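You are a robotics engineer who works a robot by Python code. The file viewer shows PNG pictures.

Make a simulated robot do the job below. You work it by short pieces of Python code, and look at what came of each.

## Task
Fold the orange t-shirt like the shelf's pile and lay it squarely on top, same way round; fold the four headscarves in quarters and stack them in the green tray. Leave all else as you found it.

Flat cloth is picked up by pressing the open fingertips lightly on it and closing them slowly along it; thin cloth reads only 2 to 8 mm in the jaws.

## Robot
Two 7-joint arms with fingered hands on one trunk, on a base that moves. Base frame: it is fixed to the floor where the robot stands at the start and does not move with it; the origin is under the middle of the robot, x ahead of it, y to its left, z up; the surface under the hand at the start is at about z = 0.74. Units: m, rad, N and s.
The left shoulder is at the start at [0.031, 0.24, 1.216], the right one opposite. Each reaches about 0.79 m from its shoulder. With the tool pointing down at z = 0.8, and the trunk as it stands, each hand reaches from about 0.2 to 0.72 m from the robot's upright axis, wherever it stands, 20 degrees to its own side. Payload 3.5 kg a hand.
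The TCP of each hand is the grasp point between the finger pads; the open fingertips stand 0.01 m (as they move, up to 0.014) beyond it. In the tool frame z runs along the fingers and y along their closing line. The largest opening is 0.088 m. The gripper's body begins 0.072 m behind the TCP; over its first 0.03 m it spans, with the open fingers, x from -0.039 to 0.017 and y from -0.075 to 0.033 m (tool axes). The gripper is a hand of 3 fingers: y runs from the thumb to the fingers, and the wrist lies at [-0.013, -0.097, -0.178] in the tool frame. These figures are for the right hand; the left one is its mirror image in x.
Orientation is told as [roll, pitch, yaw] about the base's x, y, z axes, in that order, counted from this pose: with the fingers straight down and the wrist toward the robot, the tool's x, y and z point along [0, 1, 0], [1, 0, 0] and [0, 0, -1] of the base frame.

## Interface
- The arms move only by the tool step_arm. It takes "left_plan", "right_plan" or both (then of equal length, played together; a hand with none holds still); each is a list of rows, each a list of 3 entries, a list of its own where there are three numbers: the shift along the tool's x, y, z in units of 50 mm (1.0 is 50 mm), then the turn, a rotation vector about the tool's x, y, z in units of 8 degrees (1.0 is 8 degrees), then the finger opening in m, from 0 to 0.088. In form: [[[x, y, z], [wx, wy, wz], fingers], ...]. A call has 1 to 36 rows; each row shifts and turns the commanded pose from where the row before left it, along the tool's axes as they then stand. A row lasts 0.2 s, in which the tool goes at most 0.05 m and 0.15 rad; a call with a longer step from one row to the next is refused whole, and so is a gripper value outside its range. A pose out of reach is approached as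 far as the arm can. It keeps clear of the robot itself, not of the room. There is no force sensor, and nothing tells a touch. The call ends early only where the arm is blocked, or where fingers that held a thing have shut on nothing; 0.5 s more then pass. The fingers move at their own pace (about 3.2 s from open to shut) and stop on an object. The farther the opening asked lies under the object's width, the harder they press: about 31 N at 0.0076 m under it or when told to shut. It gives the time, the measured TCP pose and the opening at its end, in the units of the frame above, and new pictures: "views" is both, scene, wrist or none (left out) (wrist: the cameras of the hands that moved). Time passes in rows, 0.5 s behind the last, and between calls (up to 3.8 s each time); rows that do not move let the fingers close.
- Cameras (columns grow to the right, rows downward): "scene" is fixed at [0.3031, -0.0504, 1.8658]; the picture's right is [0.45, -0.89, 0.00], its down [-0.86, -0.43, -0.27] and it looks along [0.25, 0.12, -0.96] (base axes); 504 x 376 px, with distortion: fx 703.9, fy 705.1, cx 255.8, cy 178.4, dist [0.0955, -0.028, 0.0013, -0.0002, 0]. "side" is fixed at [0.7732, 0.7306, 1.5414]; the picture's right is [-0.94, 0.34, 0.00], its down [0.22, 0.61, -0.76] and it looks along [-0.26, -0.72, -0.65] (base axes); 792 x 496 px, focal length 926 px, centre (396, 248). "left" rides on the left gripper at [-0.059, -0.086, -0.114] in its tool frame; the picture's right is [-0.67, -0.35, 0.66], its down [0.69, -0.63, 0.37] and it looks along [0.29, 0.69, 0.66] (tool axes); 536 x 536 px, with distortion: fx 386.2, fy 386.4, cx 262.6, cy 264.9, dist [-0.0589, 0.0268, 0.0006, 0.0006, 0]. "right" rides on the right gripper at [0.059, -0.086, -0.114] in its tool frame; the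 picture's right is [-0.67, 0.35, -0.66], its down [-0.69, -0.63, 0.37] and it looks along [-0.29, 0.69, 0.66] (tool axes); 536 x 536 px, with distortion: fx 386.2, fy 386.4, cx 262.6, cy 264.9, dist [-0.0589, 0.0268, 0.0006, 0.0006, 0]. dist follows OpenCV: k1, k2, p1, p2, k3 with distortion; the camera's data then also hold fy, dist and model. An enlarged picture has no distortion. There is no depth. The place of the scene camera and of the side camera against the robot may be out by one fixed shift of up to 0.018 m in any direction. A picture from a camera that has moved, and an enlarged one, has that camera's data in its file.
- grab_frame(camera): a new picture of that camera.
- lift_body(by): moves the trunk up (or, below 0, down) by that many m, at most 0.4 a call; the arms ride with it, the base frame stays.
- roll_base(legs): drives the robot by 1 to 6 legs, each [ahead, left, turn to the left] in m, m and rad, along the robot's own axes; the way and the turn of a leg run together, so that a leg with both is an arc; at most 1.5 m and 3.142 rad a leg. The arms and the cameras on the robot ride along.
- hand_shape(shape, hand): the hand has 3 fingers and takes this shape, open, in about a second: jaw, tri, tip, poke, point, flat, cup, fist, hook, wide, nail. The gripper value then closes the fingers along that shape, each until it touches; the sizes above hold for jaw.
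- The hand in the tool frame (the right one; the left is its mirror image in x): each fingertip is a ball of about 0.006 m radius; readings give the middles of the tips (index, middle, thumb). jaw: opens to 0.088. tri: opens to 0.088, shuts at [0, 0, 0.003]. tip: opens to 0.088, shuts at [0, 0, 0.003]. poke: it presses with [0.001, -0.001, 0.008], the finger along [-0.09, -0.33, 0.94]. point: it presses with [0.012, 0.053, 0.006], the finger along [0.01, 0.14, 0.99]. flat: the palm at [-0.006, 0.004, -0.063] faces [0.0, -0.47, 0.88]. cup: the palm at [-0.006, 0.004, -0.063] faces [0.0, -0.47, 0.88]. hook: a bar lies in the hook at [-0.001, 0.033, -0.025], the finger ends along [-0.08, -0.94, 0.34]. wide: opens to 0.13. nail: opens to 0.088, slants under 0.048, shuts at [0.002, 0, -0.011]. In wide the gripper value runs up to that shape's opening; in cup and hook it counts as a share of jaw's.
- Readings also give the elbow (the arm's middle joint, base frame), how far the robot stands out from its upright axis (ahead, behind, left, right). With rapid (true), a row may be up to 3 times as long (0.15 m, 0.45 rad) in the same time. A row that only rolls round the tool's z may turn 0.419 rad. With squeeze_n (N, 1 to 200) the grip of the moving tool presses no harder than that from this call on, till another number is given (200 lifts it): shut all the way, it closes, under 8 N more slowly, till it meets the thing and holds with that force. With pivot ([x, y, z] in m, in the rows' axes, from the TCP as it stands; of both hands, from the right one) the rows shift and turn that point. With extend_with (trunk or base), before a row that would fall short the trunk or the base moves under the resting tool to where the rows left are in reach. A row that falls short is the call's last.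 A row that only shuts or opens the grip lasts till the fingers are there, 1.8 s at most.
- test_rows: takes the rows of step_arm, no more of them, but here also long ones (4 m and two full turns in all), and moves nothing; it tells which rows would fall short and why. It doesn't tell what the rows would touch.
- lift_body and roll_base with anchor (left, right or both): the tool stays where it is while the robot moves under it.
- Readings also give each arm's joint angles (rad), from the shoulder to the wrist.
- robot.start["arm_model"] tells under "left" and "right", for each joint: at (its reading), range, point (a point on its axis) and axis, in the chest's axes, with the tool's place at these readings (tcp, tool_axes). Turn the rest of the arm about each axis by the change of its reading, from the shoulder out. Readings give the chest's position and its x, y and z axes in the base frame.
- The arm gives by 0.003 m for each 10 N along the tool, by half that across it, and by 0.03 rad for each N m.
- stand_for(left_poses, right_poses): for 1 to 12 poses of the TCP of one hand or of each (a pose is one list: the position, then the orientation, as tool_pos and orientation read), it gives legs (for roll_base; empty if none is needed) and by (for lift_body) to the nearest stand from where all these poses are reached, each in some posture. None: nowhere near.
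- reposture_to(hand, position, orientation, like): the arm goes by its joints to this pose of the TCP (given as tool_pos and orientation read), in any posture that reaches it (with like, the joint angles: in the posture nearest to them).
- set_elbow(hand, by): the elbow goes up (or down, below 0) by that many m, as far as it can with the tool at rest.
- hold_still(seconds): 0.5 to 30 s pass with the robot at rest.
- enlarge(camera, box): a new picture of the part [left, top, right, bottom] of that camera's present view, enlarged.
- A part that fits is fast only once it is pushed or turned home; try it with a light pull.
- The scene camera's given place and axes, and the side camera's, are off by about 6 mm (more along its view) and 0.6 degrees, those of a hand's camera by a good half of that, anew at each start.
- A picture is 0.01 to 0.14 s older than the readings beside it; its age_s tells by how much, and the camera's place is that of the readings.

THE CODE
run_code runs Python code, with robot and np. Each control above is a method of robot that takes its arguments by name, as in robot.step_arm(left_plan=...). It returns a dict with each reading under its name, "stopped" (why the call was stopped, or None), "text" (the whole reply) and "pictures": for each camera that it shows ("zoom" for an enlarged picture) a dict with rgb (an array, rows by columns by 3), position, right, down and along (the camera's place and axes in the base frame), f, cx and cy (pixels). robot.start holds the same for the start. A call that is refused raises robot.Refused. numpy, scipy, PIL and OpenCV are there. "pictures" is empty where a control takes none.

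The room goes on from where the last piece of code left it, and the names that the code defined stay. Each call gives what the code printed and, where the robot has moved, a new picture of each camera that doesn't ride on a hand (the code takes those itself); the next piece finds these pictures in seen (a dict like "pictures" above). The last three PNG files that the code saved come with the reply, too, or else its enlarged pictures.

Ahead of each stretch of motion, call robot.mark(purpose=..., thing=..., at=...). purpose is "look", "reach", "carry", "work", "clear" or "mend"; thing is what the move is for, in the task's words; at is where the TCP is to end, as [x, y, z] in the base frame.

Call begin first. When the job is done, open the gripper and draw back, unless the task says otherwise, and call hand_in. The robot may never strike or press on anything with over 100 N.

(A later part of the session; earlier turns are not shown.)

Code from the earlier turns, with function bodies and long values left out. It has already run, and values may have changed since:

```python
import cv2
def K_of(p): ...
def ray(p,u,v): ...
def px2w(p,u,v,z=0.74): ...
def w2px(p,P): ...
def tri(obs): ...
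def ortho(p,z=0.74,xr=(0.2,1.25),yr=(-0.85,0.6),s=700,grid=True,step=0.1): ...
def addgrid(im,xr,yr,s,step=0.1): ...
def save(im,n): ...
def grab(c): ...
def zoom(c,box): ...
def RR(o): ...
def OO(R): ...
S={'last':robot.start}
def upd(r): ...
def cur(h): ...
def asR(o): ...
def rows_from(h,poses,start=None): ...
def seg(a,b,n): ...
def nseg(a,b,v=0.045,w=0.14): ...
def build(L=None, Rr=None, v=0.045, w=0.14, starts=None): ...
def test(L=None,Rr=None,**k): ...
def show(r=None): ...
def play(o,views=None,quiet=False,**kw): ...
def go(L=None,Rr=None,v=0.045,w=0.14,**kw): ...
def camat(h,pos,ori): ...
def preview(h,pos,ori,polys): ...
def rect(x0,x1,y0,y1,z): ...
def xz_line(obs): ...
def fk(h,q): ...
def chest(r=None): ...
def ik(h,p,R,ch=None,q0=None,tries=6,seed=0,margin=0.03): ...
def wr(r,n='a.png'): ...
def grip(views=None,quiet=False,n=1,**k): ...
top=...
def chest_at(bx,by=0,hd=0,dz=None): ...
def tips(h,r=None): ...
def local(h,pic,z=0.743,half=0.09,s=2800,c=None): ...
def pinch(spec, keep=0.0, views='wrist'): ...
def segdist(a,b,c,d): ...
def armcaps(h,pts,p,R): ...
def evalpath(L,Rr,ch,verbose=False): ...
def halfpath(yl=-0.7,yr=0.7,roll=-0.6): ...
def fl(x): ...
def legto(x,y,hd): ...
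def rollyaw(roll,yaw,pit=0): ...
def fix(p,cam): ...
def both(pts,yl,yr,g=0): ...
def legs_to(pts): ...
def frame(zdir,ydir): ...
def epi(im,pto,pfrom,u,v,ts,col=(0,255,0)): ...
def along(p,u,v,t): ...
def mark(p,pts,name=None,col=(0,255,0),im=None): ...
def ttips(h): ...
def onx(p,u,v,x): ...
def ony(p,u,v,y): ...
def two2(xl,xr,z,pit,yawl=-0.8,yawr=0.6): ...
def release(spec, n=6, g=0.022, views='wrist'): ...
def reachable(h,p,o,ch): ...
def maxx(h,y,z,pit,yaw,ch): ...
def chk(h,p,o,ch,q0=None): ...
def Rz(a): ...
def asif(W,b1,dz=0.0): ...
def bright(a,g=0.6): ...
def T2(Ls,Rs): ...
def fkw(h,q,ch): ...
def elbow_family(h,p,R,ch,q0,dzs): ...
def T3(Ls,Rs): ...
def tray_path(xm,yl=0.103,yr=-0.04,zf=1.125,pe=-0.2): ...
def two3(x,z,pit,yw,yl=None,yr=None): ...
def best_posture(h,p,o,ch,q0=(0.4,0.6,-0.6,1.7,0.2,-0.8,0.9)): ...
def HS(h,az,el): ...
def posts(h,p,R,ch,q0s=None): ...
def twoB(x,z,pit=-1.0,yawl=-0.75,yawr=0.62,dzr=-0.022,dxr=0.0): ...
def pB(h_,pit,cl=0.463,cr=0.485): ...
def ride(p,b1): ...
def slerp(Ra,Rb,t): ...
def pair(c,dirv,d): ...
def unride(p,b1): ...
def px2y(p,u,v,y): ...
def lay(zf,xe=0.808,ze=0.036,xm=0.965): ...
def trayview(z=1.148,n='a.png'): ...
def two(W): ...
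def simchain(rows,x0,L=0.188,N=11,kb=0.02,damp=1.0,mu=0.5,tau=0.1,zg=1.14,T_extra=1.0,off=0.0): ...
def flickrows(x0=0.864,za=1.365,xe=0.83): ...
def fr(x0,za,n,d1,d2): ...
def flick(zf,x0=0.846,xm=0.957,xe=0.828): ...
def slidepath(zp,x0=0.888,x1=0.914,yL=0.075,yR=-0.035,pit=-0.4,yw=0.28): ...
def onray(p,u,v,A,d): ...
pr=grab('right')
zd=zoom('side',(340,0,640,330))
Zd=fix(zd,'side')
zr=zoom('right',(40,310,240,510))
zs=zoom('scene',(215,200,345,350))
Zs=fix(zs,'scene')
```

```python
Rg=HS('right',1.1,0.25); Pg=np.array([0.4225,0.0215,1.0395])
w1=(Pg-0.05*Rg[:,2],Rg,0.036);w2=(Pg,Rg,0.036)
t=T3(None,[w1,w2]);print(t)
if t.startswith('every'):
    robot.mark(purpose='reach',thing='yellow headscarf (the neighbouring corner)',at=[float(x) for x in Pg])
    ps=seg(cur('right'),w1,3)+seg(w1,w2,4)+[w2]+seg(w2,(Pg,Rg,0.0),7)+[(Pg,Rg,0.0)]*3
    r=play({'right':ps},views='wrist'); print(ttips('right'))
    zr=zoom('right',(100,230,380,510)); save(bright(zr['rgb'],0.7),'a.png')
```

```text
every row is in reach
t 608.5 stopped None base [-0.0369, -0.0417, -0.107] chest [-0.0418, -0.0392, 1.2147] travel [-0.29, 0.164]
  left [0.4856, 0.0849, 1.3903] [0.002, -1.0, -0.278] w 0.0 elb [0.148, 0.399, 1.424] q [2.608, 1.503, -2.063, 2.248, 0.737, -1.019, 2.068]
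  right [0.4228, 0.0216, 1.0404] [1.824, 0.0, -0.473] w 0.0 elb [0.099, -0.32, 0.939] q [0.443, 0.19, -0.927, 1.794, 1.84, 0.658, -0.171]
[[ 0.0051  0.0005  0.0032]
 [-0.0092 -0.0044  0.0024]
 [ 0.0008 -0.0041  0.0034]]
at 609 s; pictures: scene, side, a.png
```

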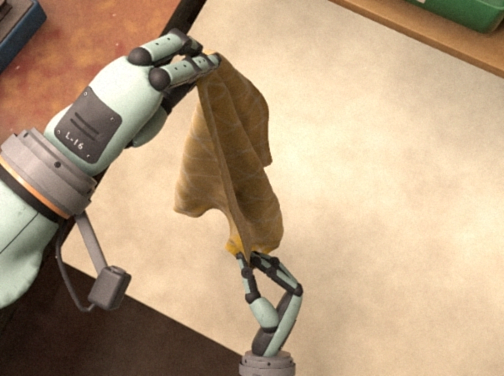

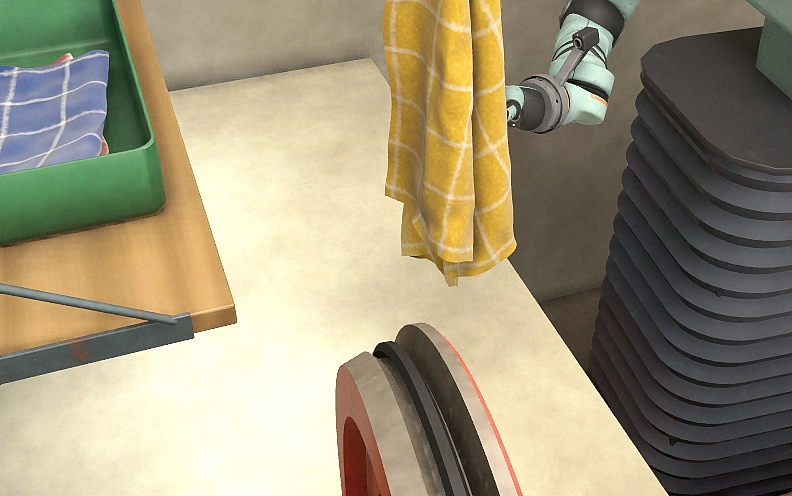

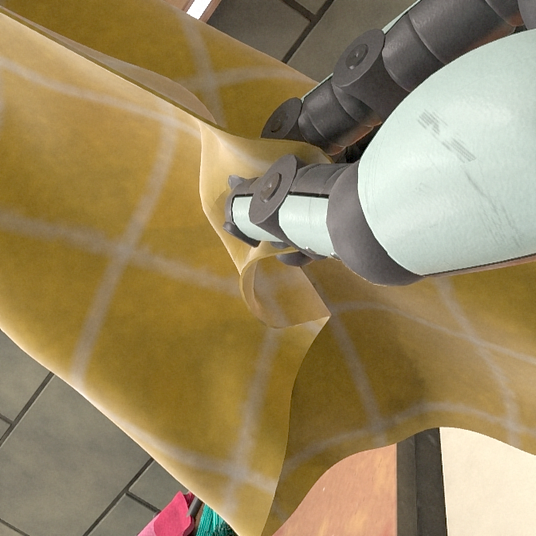

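```python
pl0,Rl0,_=cur('left');pr0,Rr0,_=cur('right')
c0=(pl0+pr0)/2;u0=(pl0-pr0);d0=np.linalg.norm(u0);u0/=d0;print(d0)
c1=np.array([0.395,-0.0325,1.18]);u1=np.array([0,1.0,0]);d1=0.35
Rl1=asR((0,-1,-0.75));Rr1=asR((0,-1,0.62))
Lw=[];Rw=[]
for t in (0.2,0.4,0.6,0.8,1.0):
    a,b=pair(c0+(c1-c0)*t+np.array([0.02,0,0.04])*np.sin(np.pi*t),u0*(1-t)+u1*t,d0+(d1-d0)*min(1,3*t))
    Lw.append((a,slerp(Rl0,Rl1,t),0));Rw.append((b,slerp(Rr0,Rr1,t),0))
t=T3(Lw,Rw);print(t);_=evalpath(Lw,Rw,chest(),True)
if t.startswith('every'):
    robot.mark(purpose='work',thing='yellow headscarf (spread it)',at=[0.395,0.1425,1.18])
    r=go(Lw,Rw,v=0.035,w=0.11)
```

```text
0.36108273290203186
every row is in reach
(np.float64(0.0), np.float64(0.0), np.float64(0.296)) [0.13 0.43 1.4 ] [ 0.12 -0.39  0.97] [ 2.6   1.63 -2.08  2.23  0.66 -0.78  1.92] [ 0.53  0.45 -0.91  1.99  2.08  0.68 -0.54]
(np.float64(0.0), np.float64(0.0), np.float64(0.3)) [0.11 0.45 1.36] [ 0.14 -0.47  1.04] [ 2.57  1.79 -2.11  2.26  0.54 -0.56  1.8 ] [ 0.66  0.78 -0.9   2.16  2.27  0.71 -0.77]
(np.float64(0.0), np.float64(0.0), np.float64(0.3)) [0.08 0.47 1.32] [ 0.13 -0.53  1.12] [ 2.46  1.96 -2.15  2.34  0.22 -0.37  1.87] [ 0.78  1.09 -0.91  2.28  2.39  0.67 -0.91]
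(np.float64(0.0), np.float64(0.0), np.float64(0.3)) [0.06 0.48 1.29] [ 0.1  -0.56  1.19] [ 2.55  2.09 -2.48  2.42 -0.51 -0.28  2.33] [ 0.9   1.34 -0.94  2.36  2.46  0.61 -1.05]
(np.float64(0.0), np.float64(0.0), np.float64(0.3)) [0.07 0.48 1.3 ] [ 0.08 -0.57  1.24] [ 2.27  2.03 -2.54  2.48 -1.21 -0.52  2.95] [ 1.    1.51 -1.01  2.44  2.49  0.58 -1.26]
t 613.6 stopped None base [-0.037, -0.0417, -0.107] chest [-0.0425, -0.04, 1.2154] travel [-0.29, 0.164]
  left [0.3954, 0.1417, 1.1794] [-0.003, -1.002, -0.749] w 0.0 elb [0.068, 0.478, 1.304] q [2.086, 2.005, -2.354, 2.487, -1.201, -0.555, 2.981]
  right [0.3941, -0.2075, 1.1797] [0.007, -0.997, 0.616] w 0.0 elb [0.077, -0.57, 1.246] q [1.056, 1.52, -1.075, 2.447, 2.464, 0.599, -1.23]
at 614 s; pictures: scene, side
```

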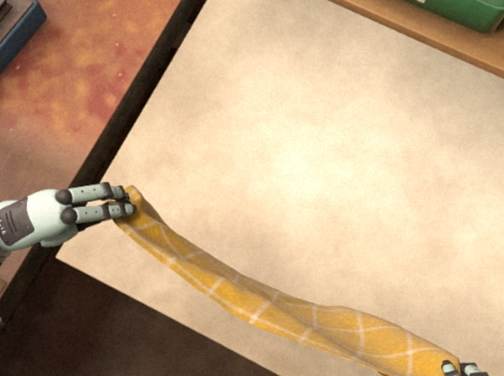

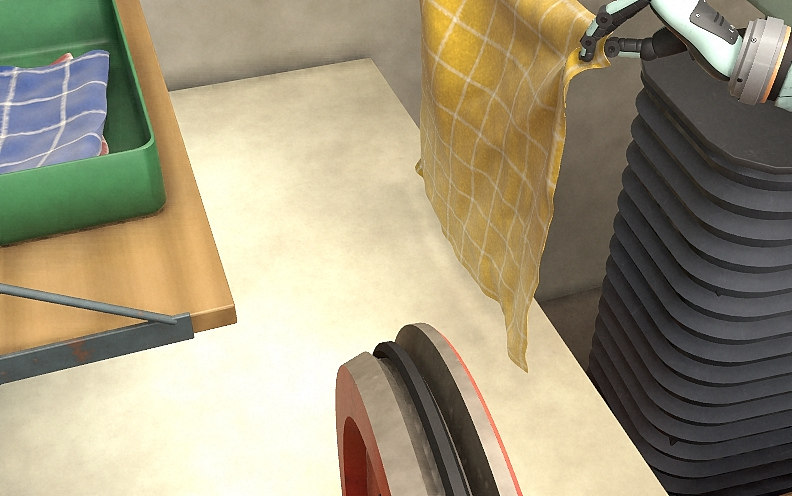

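```python
pr=grab('right'); pl=grab('left'); sd=grab('side'); sc=grab('scene')
save(cv2.resize(sc['rgb'],None,fx=1.8,fy=1.8,interpolation=cv2.INTER_CUBIC),'a.png'); save(sd['rgb'],'b.png'); save(np.hstack([bright(pl['rgb'],0.8),bright(pr['rgb'],0.8)]),'c.png')
```

```text
at 615 s; pictures: a.png, b.png, c.png
```

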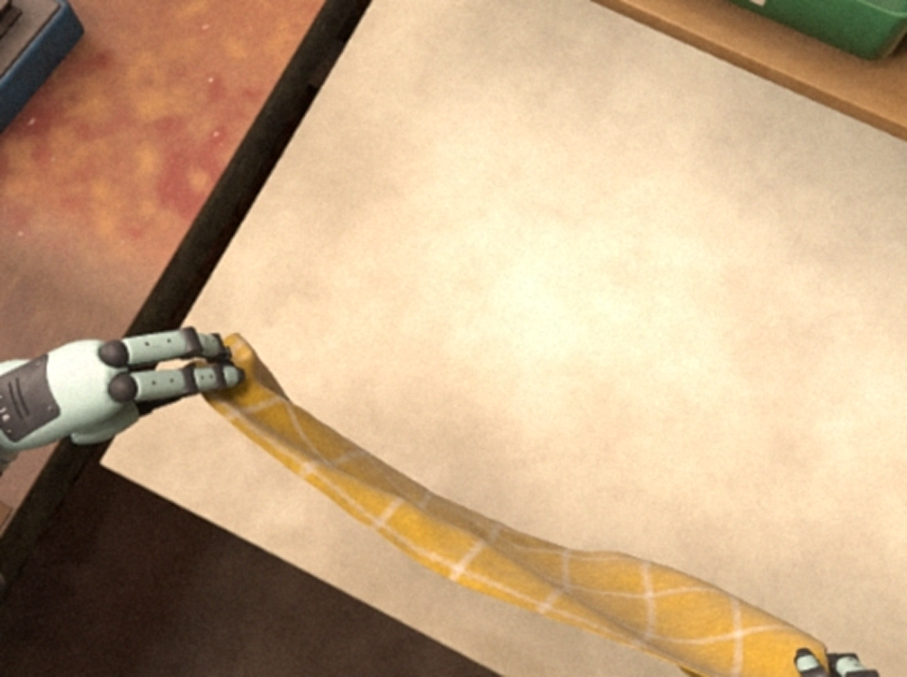

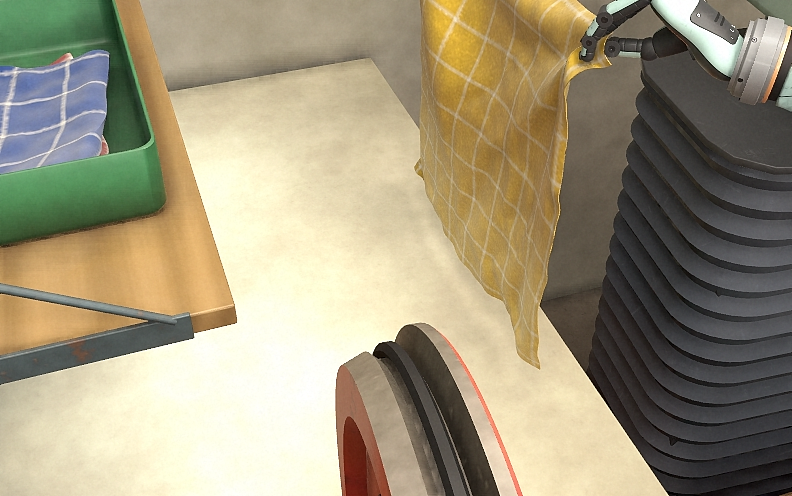

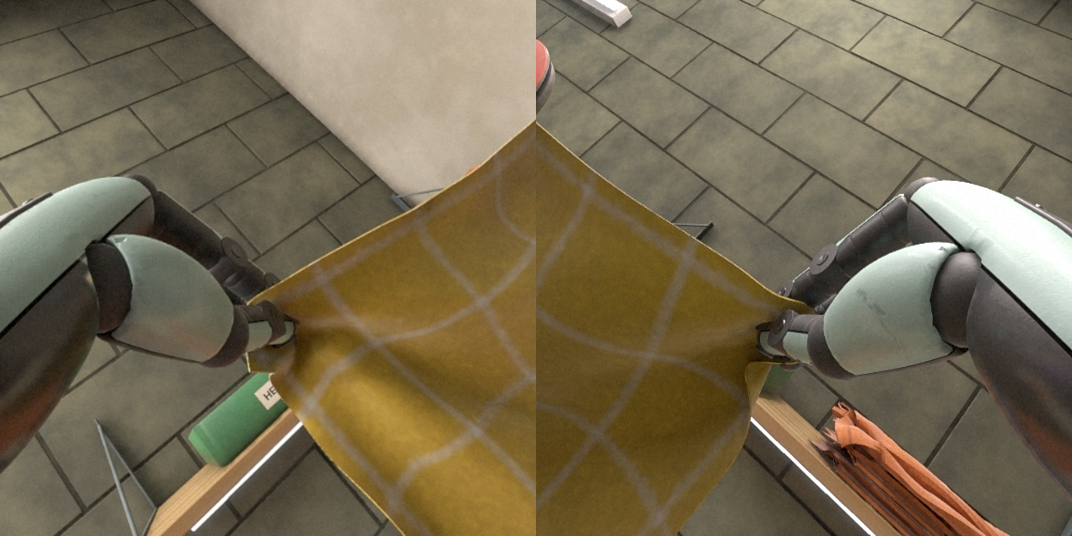

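```python
sd=fix(grab('side'),'side')
for uv,ys in (((538,368),(0.15,0.17,0.19)),((417,172),(-0.2,-0.22,-0.24)),((485,292),(0.0,0.03,0.06))):
    for y in ys: print(uv,px2y(sd,uv[0]+6,uv[1]+3,y).round(3))
def both(W,yl=0.1425,yr=-0.2075): return [((x,yl,z),(0,p,-0.75),0,v) for x,z,p,v in W],[((x,yr,z),(0,p,0.62),0,v) for x,z,p,v in W]
Lw,Rw=both([(0.52,1.055,-1.0,0.025),(0.645,0.935,-1.0,0.025)])
Lb,Rb=both([(0.55,0.85,-0.9,0.02),(0.466,0.766,-0.8,0.02)])
print(T3(Lw,Rw)); print(T3(Lw+Lb,Rw+Rb)); _=evalpath(Lw+Lb,Rw+Rb,chest(),True)
```

```text
(538, 368) [0.407 0.15  0.804]
(538, 368) [0.42 0.17 0.83]
(538, 368) [0.433 0.19  0.856]
(417, 172) [ 0.41  -0.2    0.824]
(417, 172) [ 0.402 -0.22   0.808]
(417, 172) [ 0.394 -0.24   0.793]
(485, 292) [0.399 0.    0.78 ]
(485, 292) [0.415 0.03  0.812]
(485, 292) [0.431 0.06  0.843]
left hand would fall short: row 7, 8, 9, 10, 11, 12, 13, 14, 15 (row 7: joint 7 at its end (1 is at the shoulder); short by 0.015 
left hand would fall short: row 7, 8, 9, 10, 11, 12, 13, 14, 15 (row 7: joint 7 at its end (1 is at the shoulder); short by 0.015 
(np.float64(0.008), np.float64(0.0), np.float64(0.3)) [0.16 0.46 1.14] [ 0.14 -0.51  1.1 ] [ 0.49  1.31 -0.72  1.93 -1.57 -0.32  2.97] [ 0.78  0.98 -0.9   1.8   1.91  0.24 -0.88]
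(np.float64(0.092), np.float64(0.0), np.float64(0.3)) [0.24 0.4  1.12] [ 0.21 -0.32  1.02] [ 0.64  0.97 -0.84  1.3  -1.73 -0.33  2.97] [ 0.83  0.16  0.04  0.69  2.24 -0.8  -1.68]
(np.float64(0.056), np.float64(0.0), np.float64(0.3)) [0.22 0.41 1.1 ] [ 0.11 -0.33  0.95] [ 0.53  1.02 -1.03  1.43 -1.7  -0.5   2.97] [ 0.46  0.17 -0.09  1.08  2.11 -0.7  -1.58]
(np.float64(0.044), np.float64(0.0), np.float64(0.3)) [0.2  0.4  1.07] [ 0.05 -0.33  0.92] [ 0.42  0.98 -1.16  1.43 -1.73 -0.63  2.97] [ 0.23  0.14 -0.11  1.17  2.09 -0.72 -1.67]
at 615 s; pictures: scene, side
```

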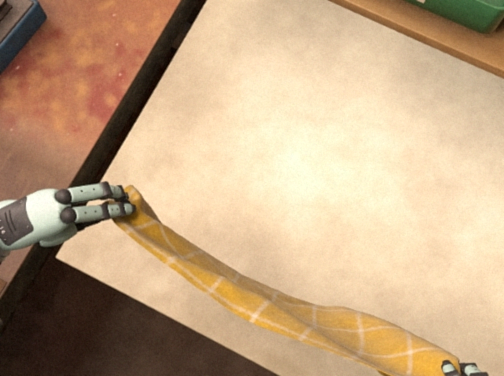

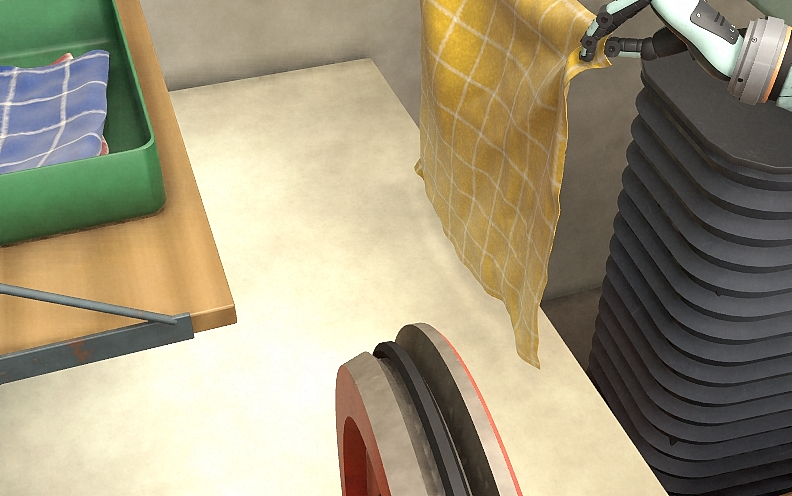

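```python
import itertools
def sweep(pl_,yl_,pr_=None):
    P=[(0.47,1.105),(0.645,0.935),(0.55,0.85),(0.466,0.766)]
    L=[((x,0.1425,z),(0,p,y),0,0.025) for (x,z),p,y in zip(P,pl_,yl_)]
    R=[((x,-0.2075,z),(0,p,0.62),0,0.025) for (x,z),p in zip(P,pr_ or (-1,-1,-0.9,-0.8))]
    return L,R
for p1,y1,p2,y2 in ((-0.6,-0.75,-0.8,-0.75),(-0.55,-0.9,-0.8,-0.9),(-0.5,-1.0,-0.9,-0.8),(-0.7,-0.5,-0.7,-0.4),(-0.5,-0.5,-0.7,-0.5),(-1.0,-1.1,-1.0,-1.0),(-0.8,-0.4,-0.8,-0.3)):
    L,R=sweep((p1,p2,-0.8,-0.8),(y1,y2,(y2-0.75)/2,-0.75))
    print((p1,y1,p2,y2),T3(L,R)[:230])
```

```text
(-0.6, -0.75, -0.8, -0.75) every row is in reach
(-0.55, -0.9, -0.8, -0.9) left hand would fall short: row 2 (row 2: joint 7 at its end (1 is at the shoulder); short by 0.019 m and 0.087 rad; another postu
(-0.5, -1.0, -0.9, -0.8) left hand would fall short: row 1, 2, 3, 4, 5 (row 1: joint 3, 7 at its end (1 is at the shoulder); short by 0.005 m and 0.017 rad
(-0.7, -0.5, -0.7, -0.4) left hand would fall short: row 22, 23, 24, 25, 26 (row 22: joint 7 at its end (1 is at the shoulder); short by 0.01 m and 0.017 r
(-0.5, -0.5, -0.7, -0.5) every row is in reach
(-1.0, -1.1, -1.0, -1.0) left hand would fall short: row 1, 2, 3, 4, 5, 6, 7, 8, 13, 14, 15 (row 1: joint 3, 7 at its end (1 is at the shoulder); short by 
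(-0.8, -0.4, -0.8, -0.3) left hand would fall short: row 23, 24, 25, 26 (row 23: joint 7 at its end (1 is at the shoulder); short by 0.012 m and 0.017 rad;
at 615 s; pictures: scene, side
```

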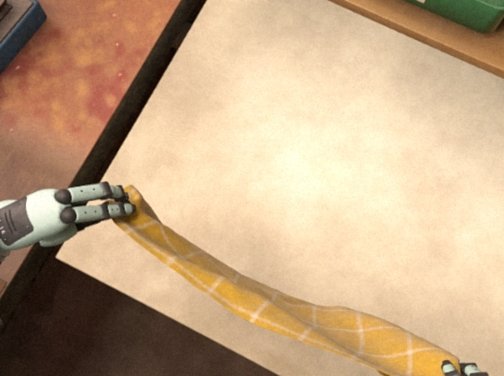

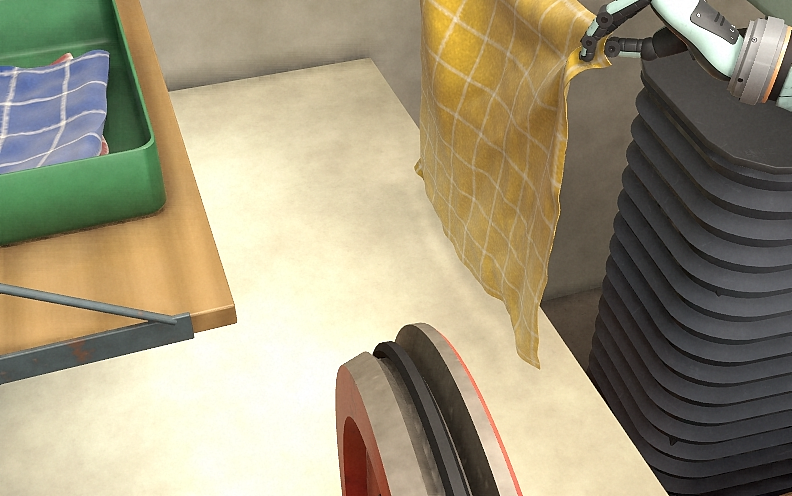

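```python
def sweep(pl_,yl_,pr_=None):
    P=[(0.46,1.10),(0.64,0.922),(0.55,0.85),(0.466,0.766)]
    L=[((x,0.1425,z),(0,p,y),0,0.025) for (x,z),p,y in zip(P,pl_,yl_)]
    R=[((x,-0.2075,z),(0,p,0.62),0,0.025) for (x,z),p in zip(P,pr_ or (-0.85,-0.9,-0.85,-0.8))]
    return L,R
for p1,y1,p2,y2 in ((-0.5,-0.55,-0.75,-0.6),(-0.5,-0.6,-0.8,-0.7),(-0.55,-0.65,-0.8,-0.7),(-0.45,-0.55,-0.8,-0.75)):
    L,R=sweep((p1,p2,-0.8,-0.8),(y1,y2,(y2-0.75)/2,-0.75))
    o=build(L,R,w=0.12);q=np.array(S['last']['left_joint angles']);Q=[]
    for w in o['left']:
        e,q,P=ik('left',w[0],w[1],chest(),q,tries=1);Q.append(q)
    Q=np.array(Q)
    print((p1,y1,p2,y2),T3(L,R)[:130],len(Q),np.abs(np.diff(Q,axis=0)).max().round(2),Q[:,6].max().round(2),Q[-1].round(2))
```

```text
(-0.5, -0.55, -0.75, -0.6) every row is in reach 26 0.52 2.97 [ 0.64  1.03 -1.52  1.43 -1.4  -0.85  2.97]
(-0.5, -0.6, -0.8, -0.7) every row is in reach 26 0.52 2.97 [ 0.65  1.02 -1.54  1.44 -1.39 -0.86  2.97]
(-0.55, -0.65, -0.8, -0.7) every row is in reach 26 0.4 2.97 [ 0.65  1.02 -1.54  1.44 -1.39 -0.86  2.97]
(-0.45, -0.55, -0.8, -0.75) every row is in reach 26 0.41 2.97 [ 0.63  1.03 -1.52  1.43 -1.41 -0.85  2.97]
at 615 s; pictures: scene, side
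```

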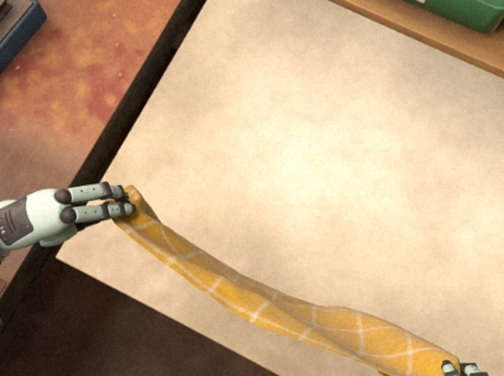

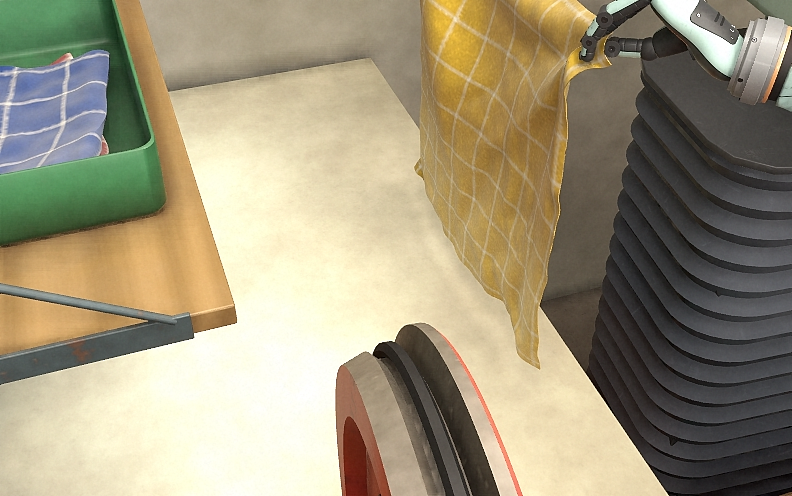

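```python
def sweep2(oris):
    P=[(0.46,1.10),(0.55,1.011),(0.64,0.922),(0.55,0.85),(0.466,0.766)]
    L=[((x,0.1425,z),(0,p,y),0,0.025) for (x,z),(p,y) in zip(P,oris+[(-0.8,-0.75),(-0.8,-0.75)])]
    R=[((x,-0.2075,z),(0,p,0.62),0,0.025) for (x,z),p in zip(P,(-0.85,-0.85,-0.9,-0.85,-0.8))]
    return L,R
res=[]
for p1,y1,p2,y2 in itertools.product((-0.3,-0.45),(-0.5,-0.65),(-0.2,-0.35,-0.5),(-0.8,-1.0)):
    L,R=sweep2([(p1,y1),(p2,y2),(-0.7,-0.85)])
    o=build(L,R,w=0.12);q=np.array(S['last']['left_joint angles']);Q=[];E=0
    for w in o['left']:
        e,q,P=ik('left',w[0],w[1],chest(),q,tries=1);Q.append(q);E=max(E,e)
    Q=np.array(Q)
    if Q[-1,5]>0: res.append((np.abs(np.diff(Q,axis=0)).max().round(2),(p1,y1,p2,y2),round(E,3),Q[-1].round(2)))
res.sort(key=lambda r:r[0])
for r_ in res[:5]:
    p1,y1,p2,y2=r_[1];L,R=sweep2([(p1,y1),(p2,y2),(-0.7,-0.85)]);print(r_,T3(L,R)[:100])
```

```text
(np.float64(0.27), (-0.45, -0.5, -0.2, -0.8), np.float64(0.0), array([ 0.18,  0.69, -0.58,  1.27, -0.2 ,  0.57,  0.53])) every row is in reach
(np.float64(0.27), (-0.45, -0.5, -0.2, -1.0), np.float64(0.0), array([ 0.22,  0.73, -0.67,  1.27, -0.02,  0.57,  0.41])) every row is in reach
(np.float64(0.27), (-0.45, -0.5, -0.35, -0.8), np.float64(0.0), array([ 0.15,  0.62, -0.45,  1.27, -0.47,  0.59,  0.7 ])) every row is in reach
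(np.float64(0.27), (-0.45, -0.5, -0.35, -1.0), np.float64(0.0), array([ 0.17,  0.67, -0.55,  1.27, -0.27,  0.57,  0.58])) every row is in reach
(np.float64(0.27), (-0.45, -0.65, -0.2, -0.8), np.float64(0.0), array([ 0.16,  0.65, -0.51,  1.27, -0.34,  0.57,  0.62])) every row is in reach
at 615 s; pictures: scene, side
```

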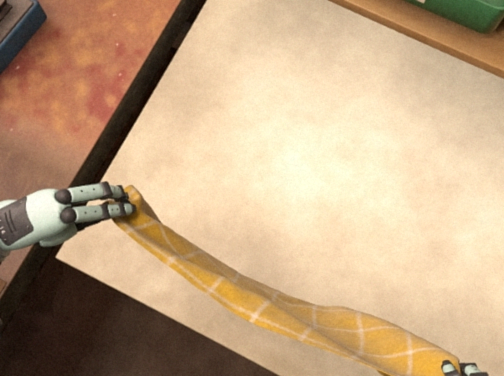

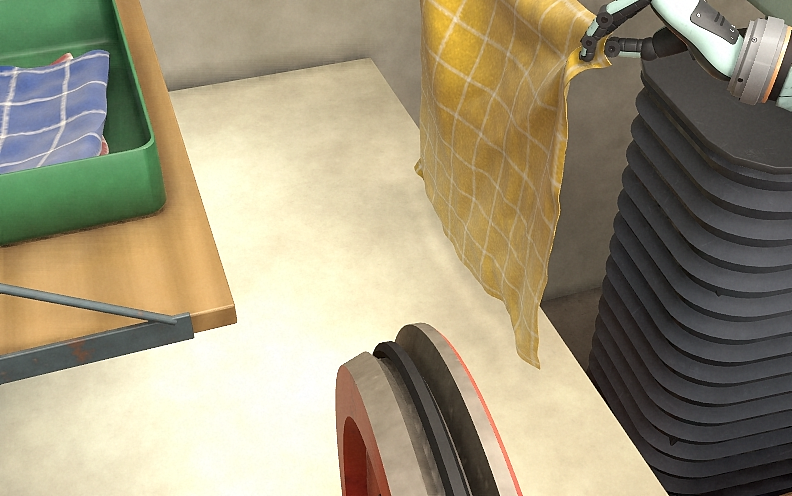

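```python
L,R=sweep2([(-0.45,-0.55),(-0.33,-0.85),(-0.7,-0.85)])
t=T3(L,R);print(t)
if t.startswith('every'):
    robot.mark(purpose='work',thing='yellow headscarf (first fold)',at=[0.466,0.1425,0.766])
    r=go(L[:3],R[:3],w=0.12)
    sc,sd=top('c.png',0.744,(0.3,0.85),(-0.4,0.3),1200)
```

```text
every row is in reach
t 619.1 stopped None base [-0.0369, -0.0417, -0.107] chest [-0.04, -0.0395, 1.2151] travel [-0.29, 0.164]
  left [0.6413, 0.1433, 0.9229] [0.005, -0.698, -0.854] w 0.0 elb [0.268, 0.357, 1.116] q [0.953, 0.927, -1.164, 1.002, -0.019, 0.581, 0.986]
  right [0.6422, -0.2084, 0.9236] [-0.014, -0.897, 0.628] w 0.0 elb [0.202, -0.351, 1.02] q [0.812, 0.29, -0.293, 0.801, 2.358, -0.599, -1.614]
at 620 s; pictures: scene, side, c.png
```

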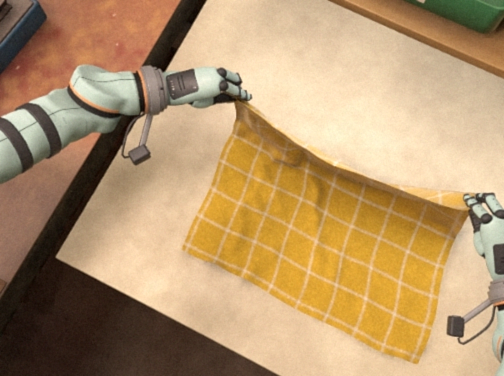

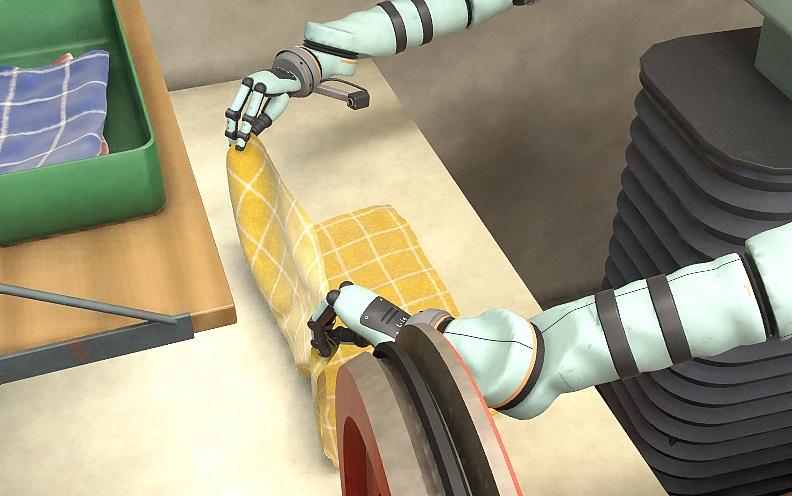

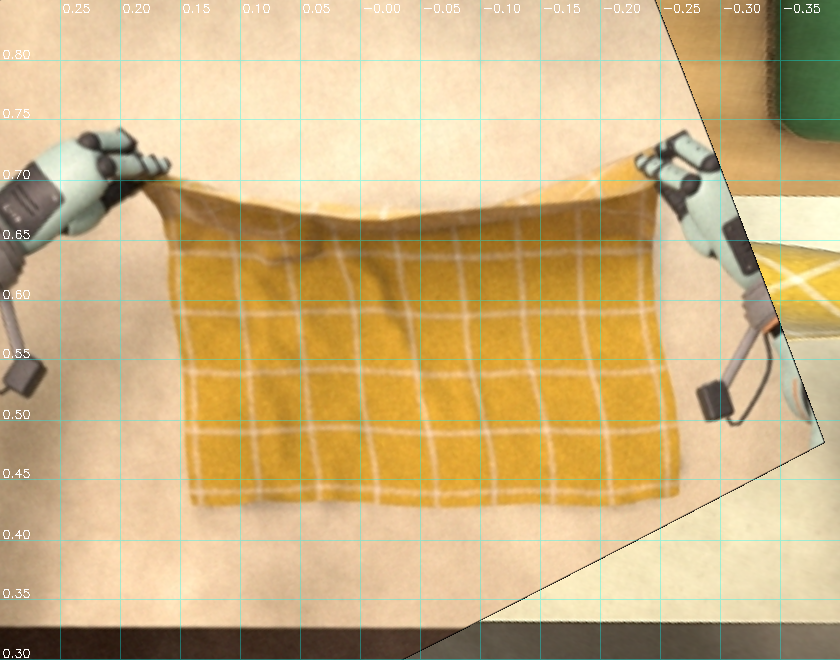

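```python
Lw=[((0.555,0.13,0.852),(0,-0.8,-0.78),0,0.022),((0.492,0.119,0.793),(0,-0.8,-0.75),0,0.018)]
Rw=[((0.559,-0.225,0.852),(0,-0.85,0.62),0,0.022),((0.498,-0.238,0.793),(0,-0.8,0.62),0,0.018)]
t=T3(Lw,Rw);print(t)
if t.startswith('every'):
    r=go(Lw,Rw,w=0.12,views='wrist')
    sc,sd=top('c.png',0.744,(0.35,0.72),(-0.35,0.25),1500)
    save(np.hstack([r['pictures']['left']['rgb'],r['pictures']['right']['rgb']]),'a.png')
```

```text
every row is in reach
t 627.8 stopped None base [-0.0369, -0.0417, -0.107] chest [-0.0414, -0.0399, 1.2143] travel [-0.29, 0.164]
  left [0.4913, 0.118, 0.793] [-0.01, -0.801, -0.738] w 0.0 elb [0.129, 0.369, 0.988] q [0.281, 0.744, -0.684, 1.349, 0.054, 0.436, 0.454]
  right [0.4979, -0.2373, 0.7927] [0.009, -0.808, 0.609] w 0.0 elb [0.073, -0.377, 0.942] q [0.335, 0.33, -0.281, 1.15, 2.32, -0.606, -1.7]
at 628 s; pictures: scene, side, c.png, a.png
```

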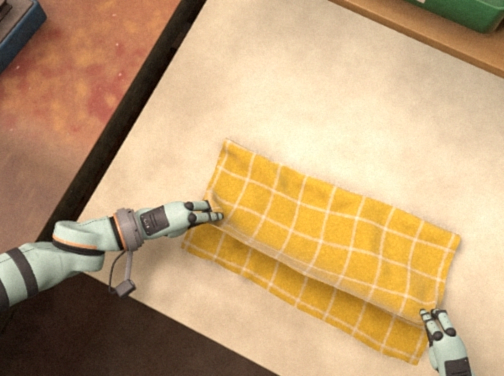

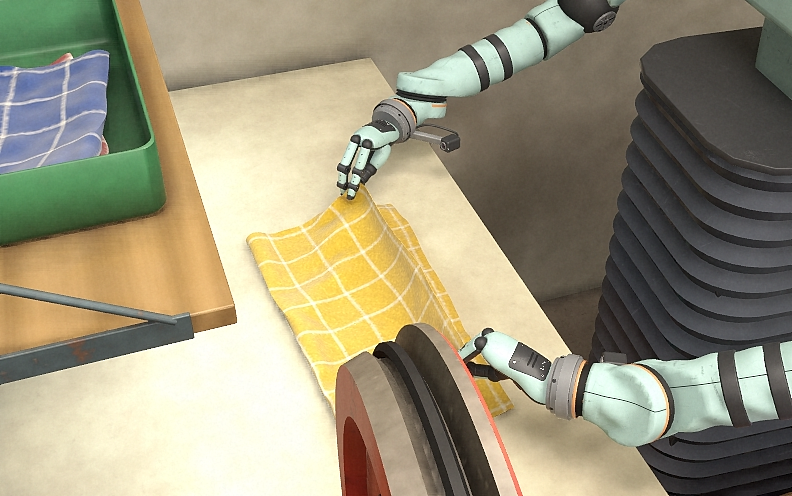

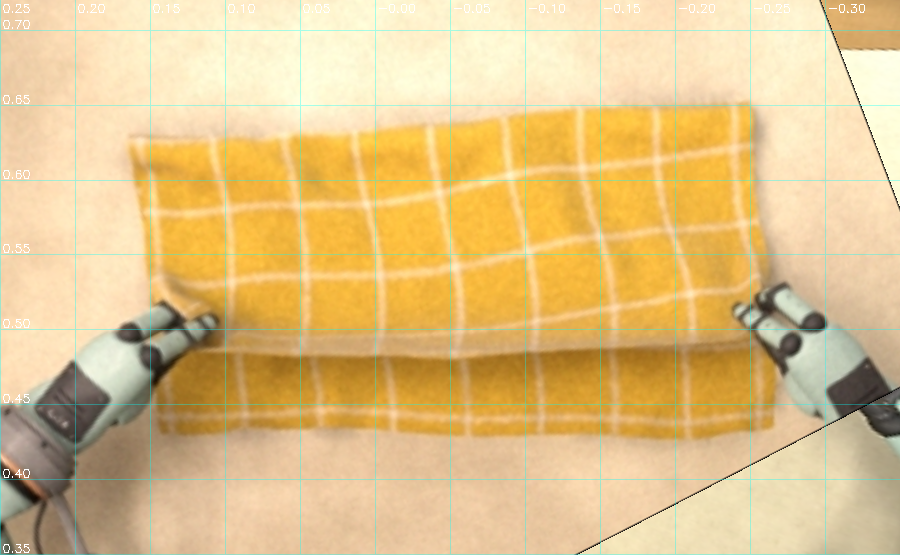

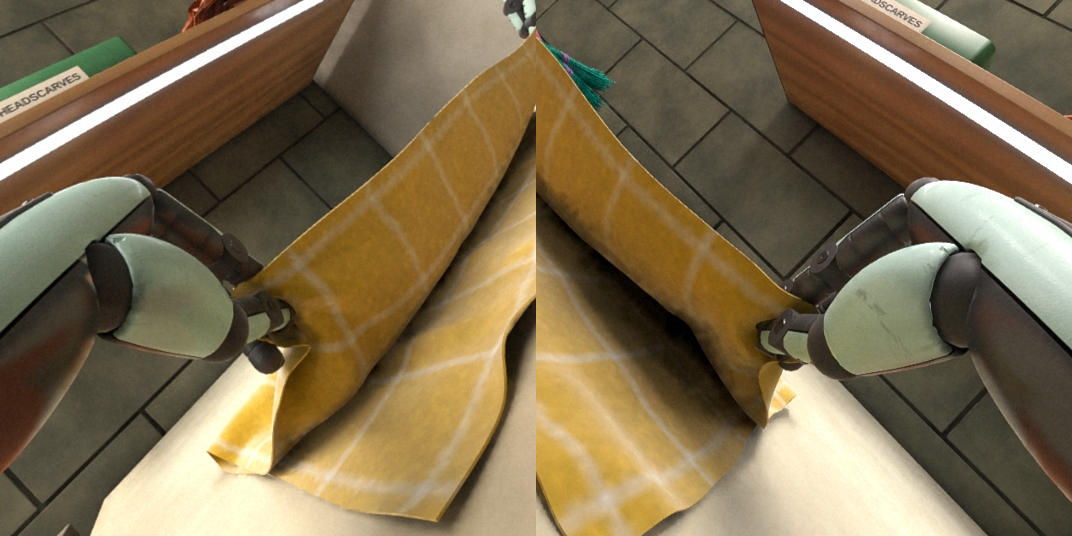

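```python
Lw=[((0.462,0.116,0.766),(0,-0.8,-0.75),0,0.011)]
Rw=[((0.458,-0.243,0.766),(0,-0.8,0.62),0,0.011)]
t=T3(Lw,Rw);print(t)
if t.startswith('every'):
    r=go(Lw,Rw,w=0.12,views='wrist')
    sc,sd=top('c.png',0.744,(0.35,0.72),(-0.35,0.25),1500)
    save(np.hstack([r['pictures']['left']['rgb'],r['pictures']['right']['rgb']]),'a.png')
```

```text
every row is in reach
t 630.4 stopped None base [-0.0369, -0.0417, -0.107] chest [-0.042, -0.0398, 1.2148] travel [-0.29, 0.164]
  left [0.4624, 0.1165, 0.7661] [0.0, -0.805, -0.747] w 0.0 elb [0.107, 0.362, 0.975] q [0.208, 0.695, -0.667, 1.326, 0.019, 0.496, 0.372]
  right [0.4581, -0.2422, 0.7654] [0.0, -0.796, 0.623] w 0.0 elb [0.041, -0.378, 0.934] q [0.232, 0.333, -0.279, 1.187, 2.375, -0.641, -1.785]
at 630 s; pictures: scene, side, c.png, a.png
```

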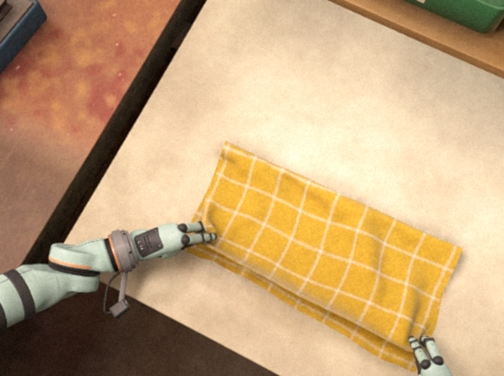

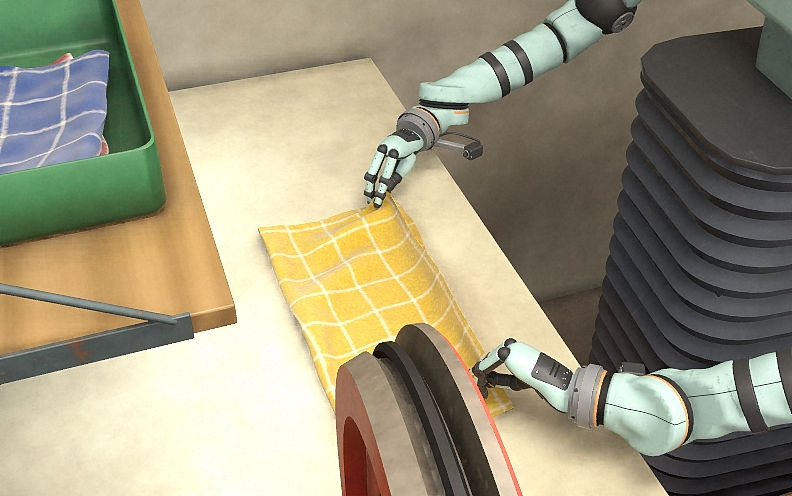

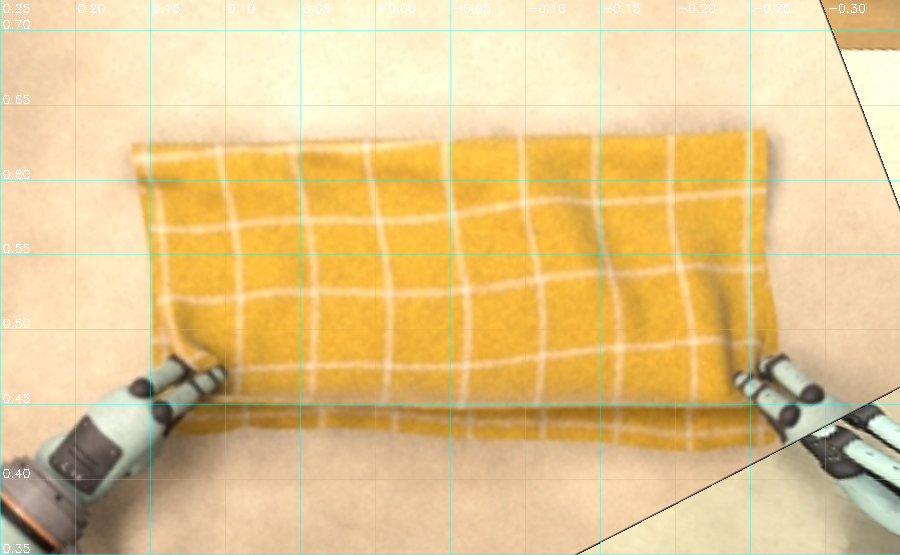

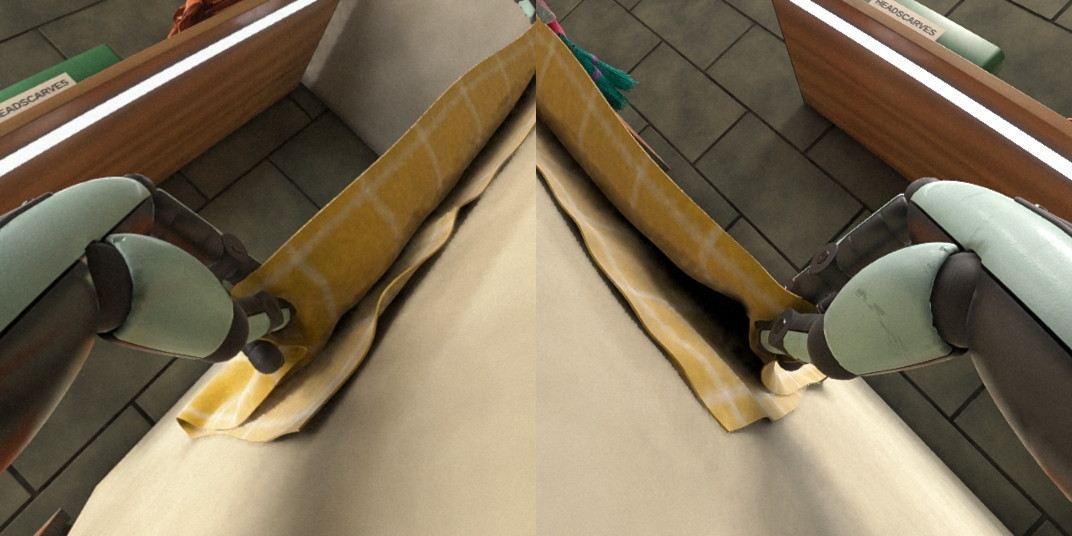

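```python
robot.mark(purpose='clear',thing='yellow headscarf',at=[0.385,0.16,0.82])
spec={'left':((-0.005,0,0.003),[((-0.04,0.012,0.008),None,0.03,3),((-0.07,0.04,0.055),None,0.04,3)]),
      'right':((-0.005,0,0.003),[((-0.04,-0.008,0.008),None,0.03,3),((-0.07,-0.01,0.055),None,0.04,3)])}
r=release(spec,n=7,g=0.025)
sc,sd=top('c.png',0.744,(0.35,0.72),(-0.35,0.25),1500)
```

```text
t 634.1 stopped None base [-0.0369, -0.0417, -0.107] chest [-0.0434, -0.0398, 1.2148] travel [-0.29, 0.164]
  left [0.3918, 0.1566, 0.821] [0.009, -0.801, -0.756] w 0.0394 elb [0.036, 0.421, 1.013] q [-0.072, 0.897, -0.527, 1.731, 0.086, 0.389, 0.38]
  right [0.3873, -0.2526, 0.8207] [-0.002, -0.794, 0.623] w 0.0381 elb [-0.037, -0.431, 0.949] q [0.003, 0.546, -0.353, 1.663, 2.232, -0.429, -1.585]
at 634 s; pictures: scene, side, c.png
```

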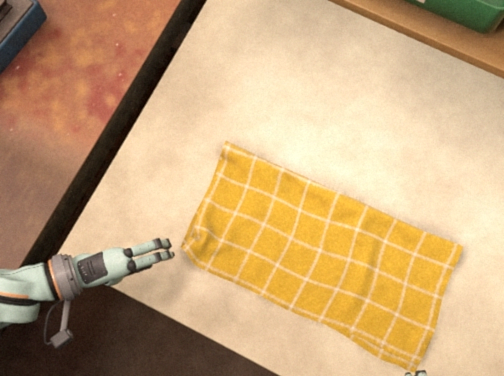

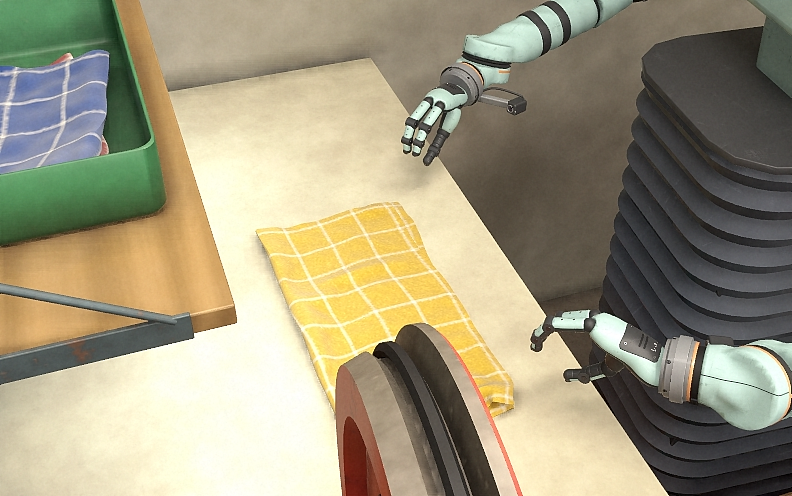

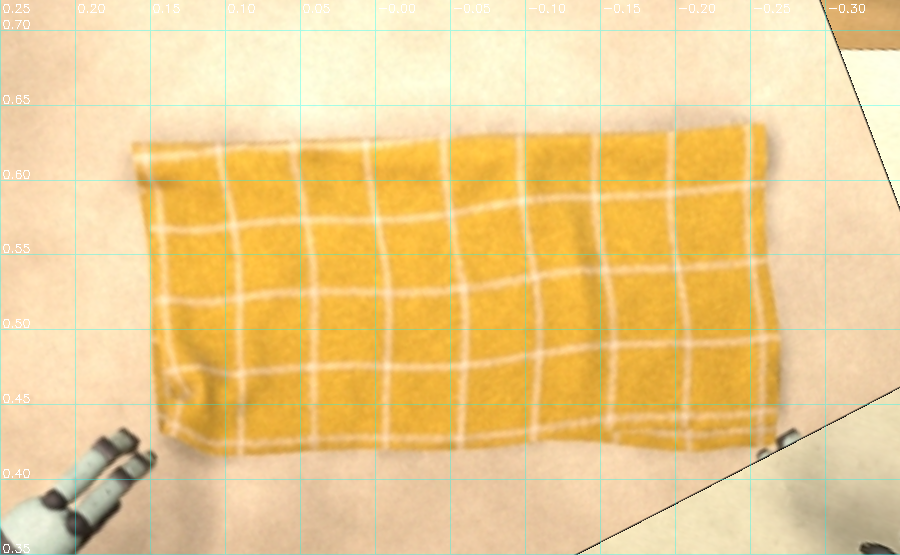

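```python
b1=(0.095,0.0,-0.1); ch=chest_at(0.1,0,-0.1)
O2=np.array([0.62,0.06,1.135]); Rg=HS('right',0.7,-0.5); Mpre=np.array([0.56,0.005,1.03])-0.085*Rg[:,2]
pr0=ride(cur('right')[0],(0.1,0,-0.1)); Rr0=Rz(-0.1+0.107)@cur('right')[1]
res=[]
for p1,y1,ro in itertools.product((-0.2,-0.4,-0.6),(0.0,0.3,0.6),(0.0,0.4)):
    Rw=[((0.525,-0.21,0.88),slerp(Rr0,asR((ro,p1,y1)),0.5),0.044),((0.51,-0.19,0.97),(ro,p1,y1),0.044),(Mpre,Rg,0.044),(Mpre+0.085*Rg[:,2],Rg,0.044)]
    o=build(None,Rw,w=0.12,starts={'right':(pr0,Rr0,0.04)})['right'];q=np.array(S['last']['right_joint angles']);Q=[];E=0
    for w in o:
        e,q,P=ik('right',w[0],w[1],ch,q,tries=1);Q.append(q);E=max(E,e)
    Q=np.array(Q); res.append((round(E,3),len(Q),np.abs(np.diff(Q,axis=0)).max().round(2),(ro,p1,y1),Q[-1].round(2)))
res.sort(key=lambda r:(r[0]>0.002,r[1],r[2]))
for r_ in res[:10]: print(r_)
zs=zoom('scene',(170,215,240,280)); save(zs['rgb'],'a.png')
```

```text
(np.float64(0.0), 17, np.float64(0.25), (0.4, -0.6, 0.0), array([ 0.67,  0.19, -0.94,  2.07,  2.08,  1.96, -1.54]))
(np.float64(0.0), 17, np.float64(0.35), (0.4, -0.4, 0.0), array([ 0.9 ,  0.33, -1.12,  2.07,  2.17,  2.11, -1.34]))
(np.float64(0.0), 18, np.float64(0.22), (0.4, -0.6, 0.3), array([ 0.83,  0.3 , -1.06,  2.07,  2.14,  2.07, -1.41]))
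(np.float64(0.0), 19, np.float64(0.25), (0.4, -0.4, 0.3), array([ 1.03,  0.39, -1.23,  2.08,  2.24,  2.16, -1.21]))
(np.float64(0.0), 19, np.float64(0.44), (0.4, -0.2, 0.3), array([ 1.62,  0.45, -1.73,  2.08,  2.7 ,  2.09, -0.52]))
(np.float64(0.0), 19, np.float64(0.45), (0.0, -0.6, 0.0), array([ 0.57,  0.11, -0.87,  2.06,  2.05,  1.88, -1.62]))
(np.float64(0.0), 19, np.float64(0.47), (0.0, -0.6, 0.3), array([ 0.72,  0.22, -0.98,  2.07,  2.09,  2.  , -1.5 ]))
(np.float64(0.0), 19, np.float64(0.49), (0.4, -0.2, 0.0), array([ 1.58,  0.46, -1.7 ,  2.08,  2.67,  2.11, -0.57]))
(np.float64(0.0), 20, np.float64(0.27), (0.4, -0.6, 0.6), array([ 0.96,  0.36, -1.17,  2.08,  2.2 ,  2.13, -1.29]))
(np.float64(0.0), 20, np.float64(0.42), (0.0, -0.4, 0.3), array([ 1.01,  0.38, -1.21,  2.08,  2.23,  2.15, -1.24]))
at 634 s; pictures: a.png
```

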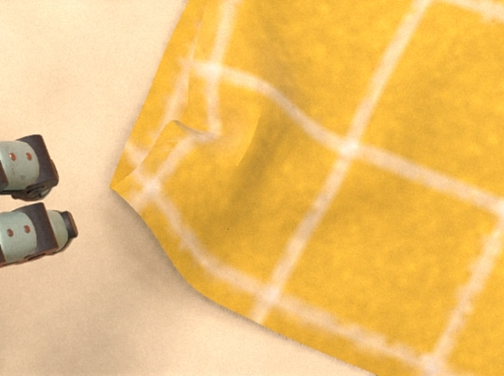

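```python
B1=(0.10,0,-0.1); B2=(0.1425,0.036,0.0)
Mg=Mpre+0.085*Rg[:,2]
def chainR(ro,p1,y1):
    A=[((0.525,-0.21,0.88),slerp(Rr0,asR((ro,p1,y1)),0.5),0.044),((0.51,-0.19,0.97),(ro,p1,y1),0.044),(Mpre,Rg,0.044),(Mg,Rg,0.044),((0.635,-0.066,1.13),(0,-0.75,0.55),0),((0.63,-0.10,1.37),(0,-1.08,0.4),0)]
    Bq=[((0.82,-0.035,1.41),(0,-1.15,0.33),0),((0.95,-0.035,1.35),(0,-1.15,0.23),0),((0.868,-0.035,1.24),(0,-0.72,0.33),0),((0.805,-0.035,1.17),(0,-0.2,0.48),0)]
    return asif(A,B1)+asif(Bq,B2)
for a in ((0.4,-0.6,0.0),(0.4,-0.6,0.3),(0.0,-0.2,0.6),(0.0,0.0,0.8),(0.4,-0.1,0.6)):
    W=chainR(*a); print(a,'|',T3(None,W[:4])[:90],'|',T3(None,W[:6])[:110],'|',T3(None,W)[:110])
```

```text
(0.4, -0.6, 0.0) | every row is in reach | every row is in reach | every row is in reach
(0.4, -0.6, 0.3) | every row is in reach | every row is in reach | every row is in reach
(0.0, -0.2, 0.6) | every row is in reach | every row is in reach | every row is in reach
(0.0, 0.0, 0.8) | every row is in reach | every row is in reach | every row is in reach
(0.4, -0.1, 0.6) | every row is in reach | every row is in reach | every row is in reach
at 634 s; pictures: scene, side
```

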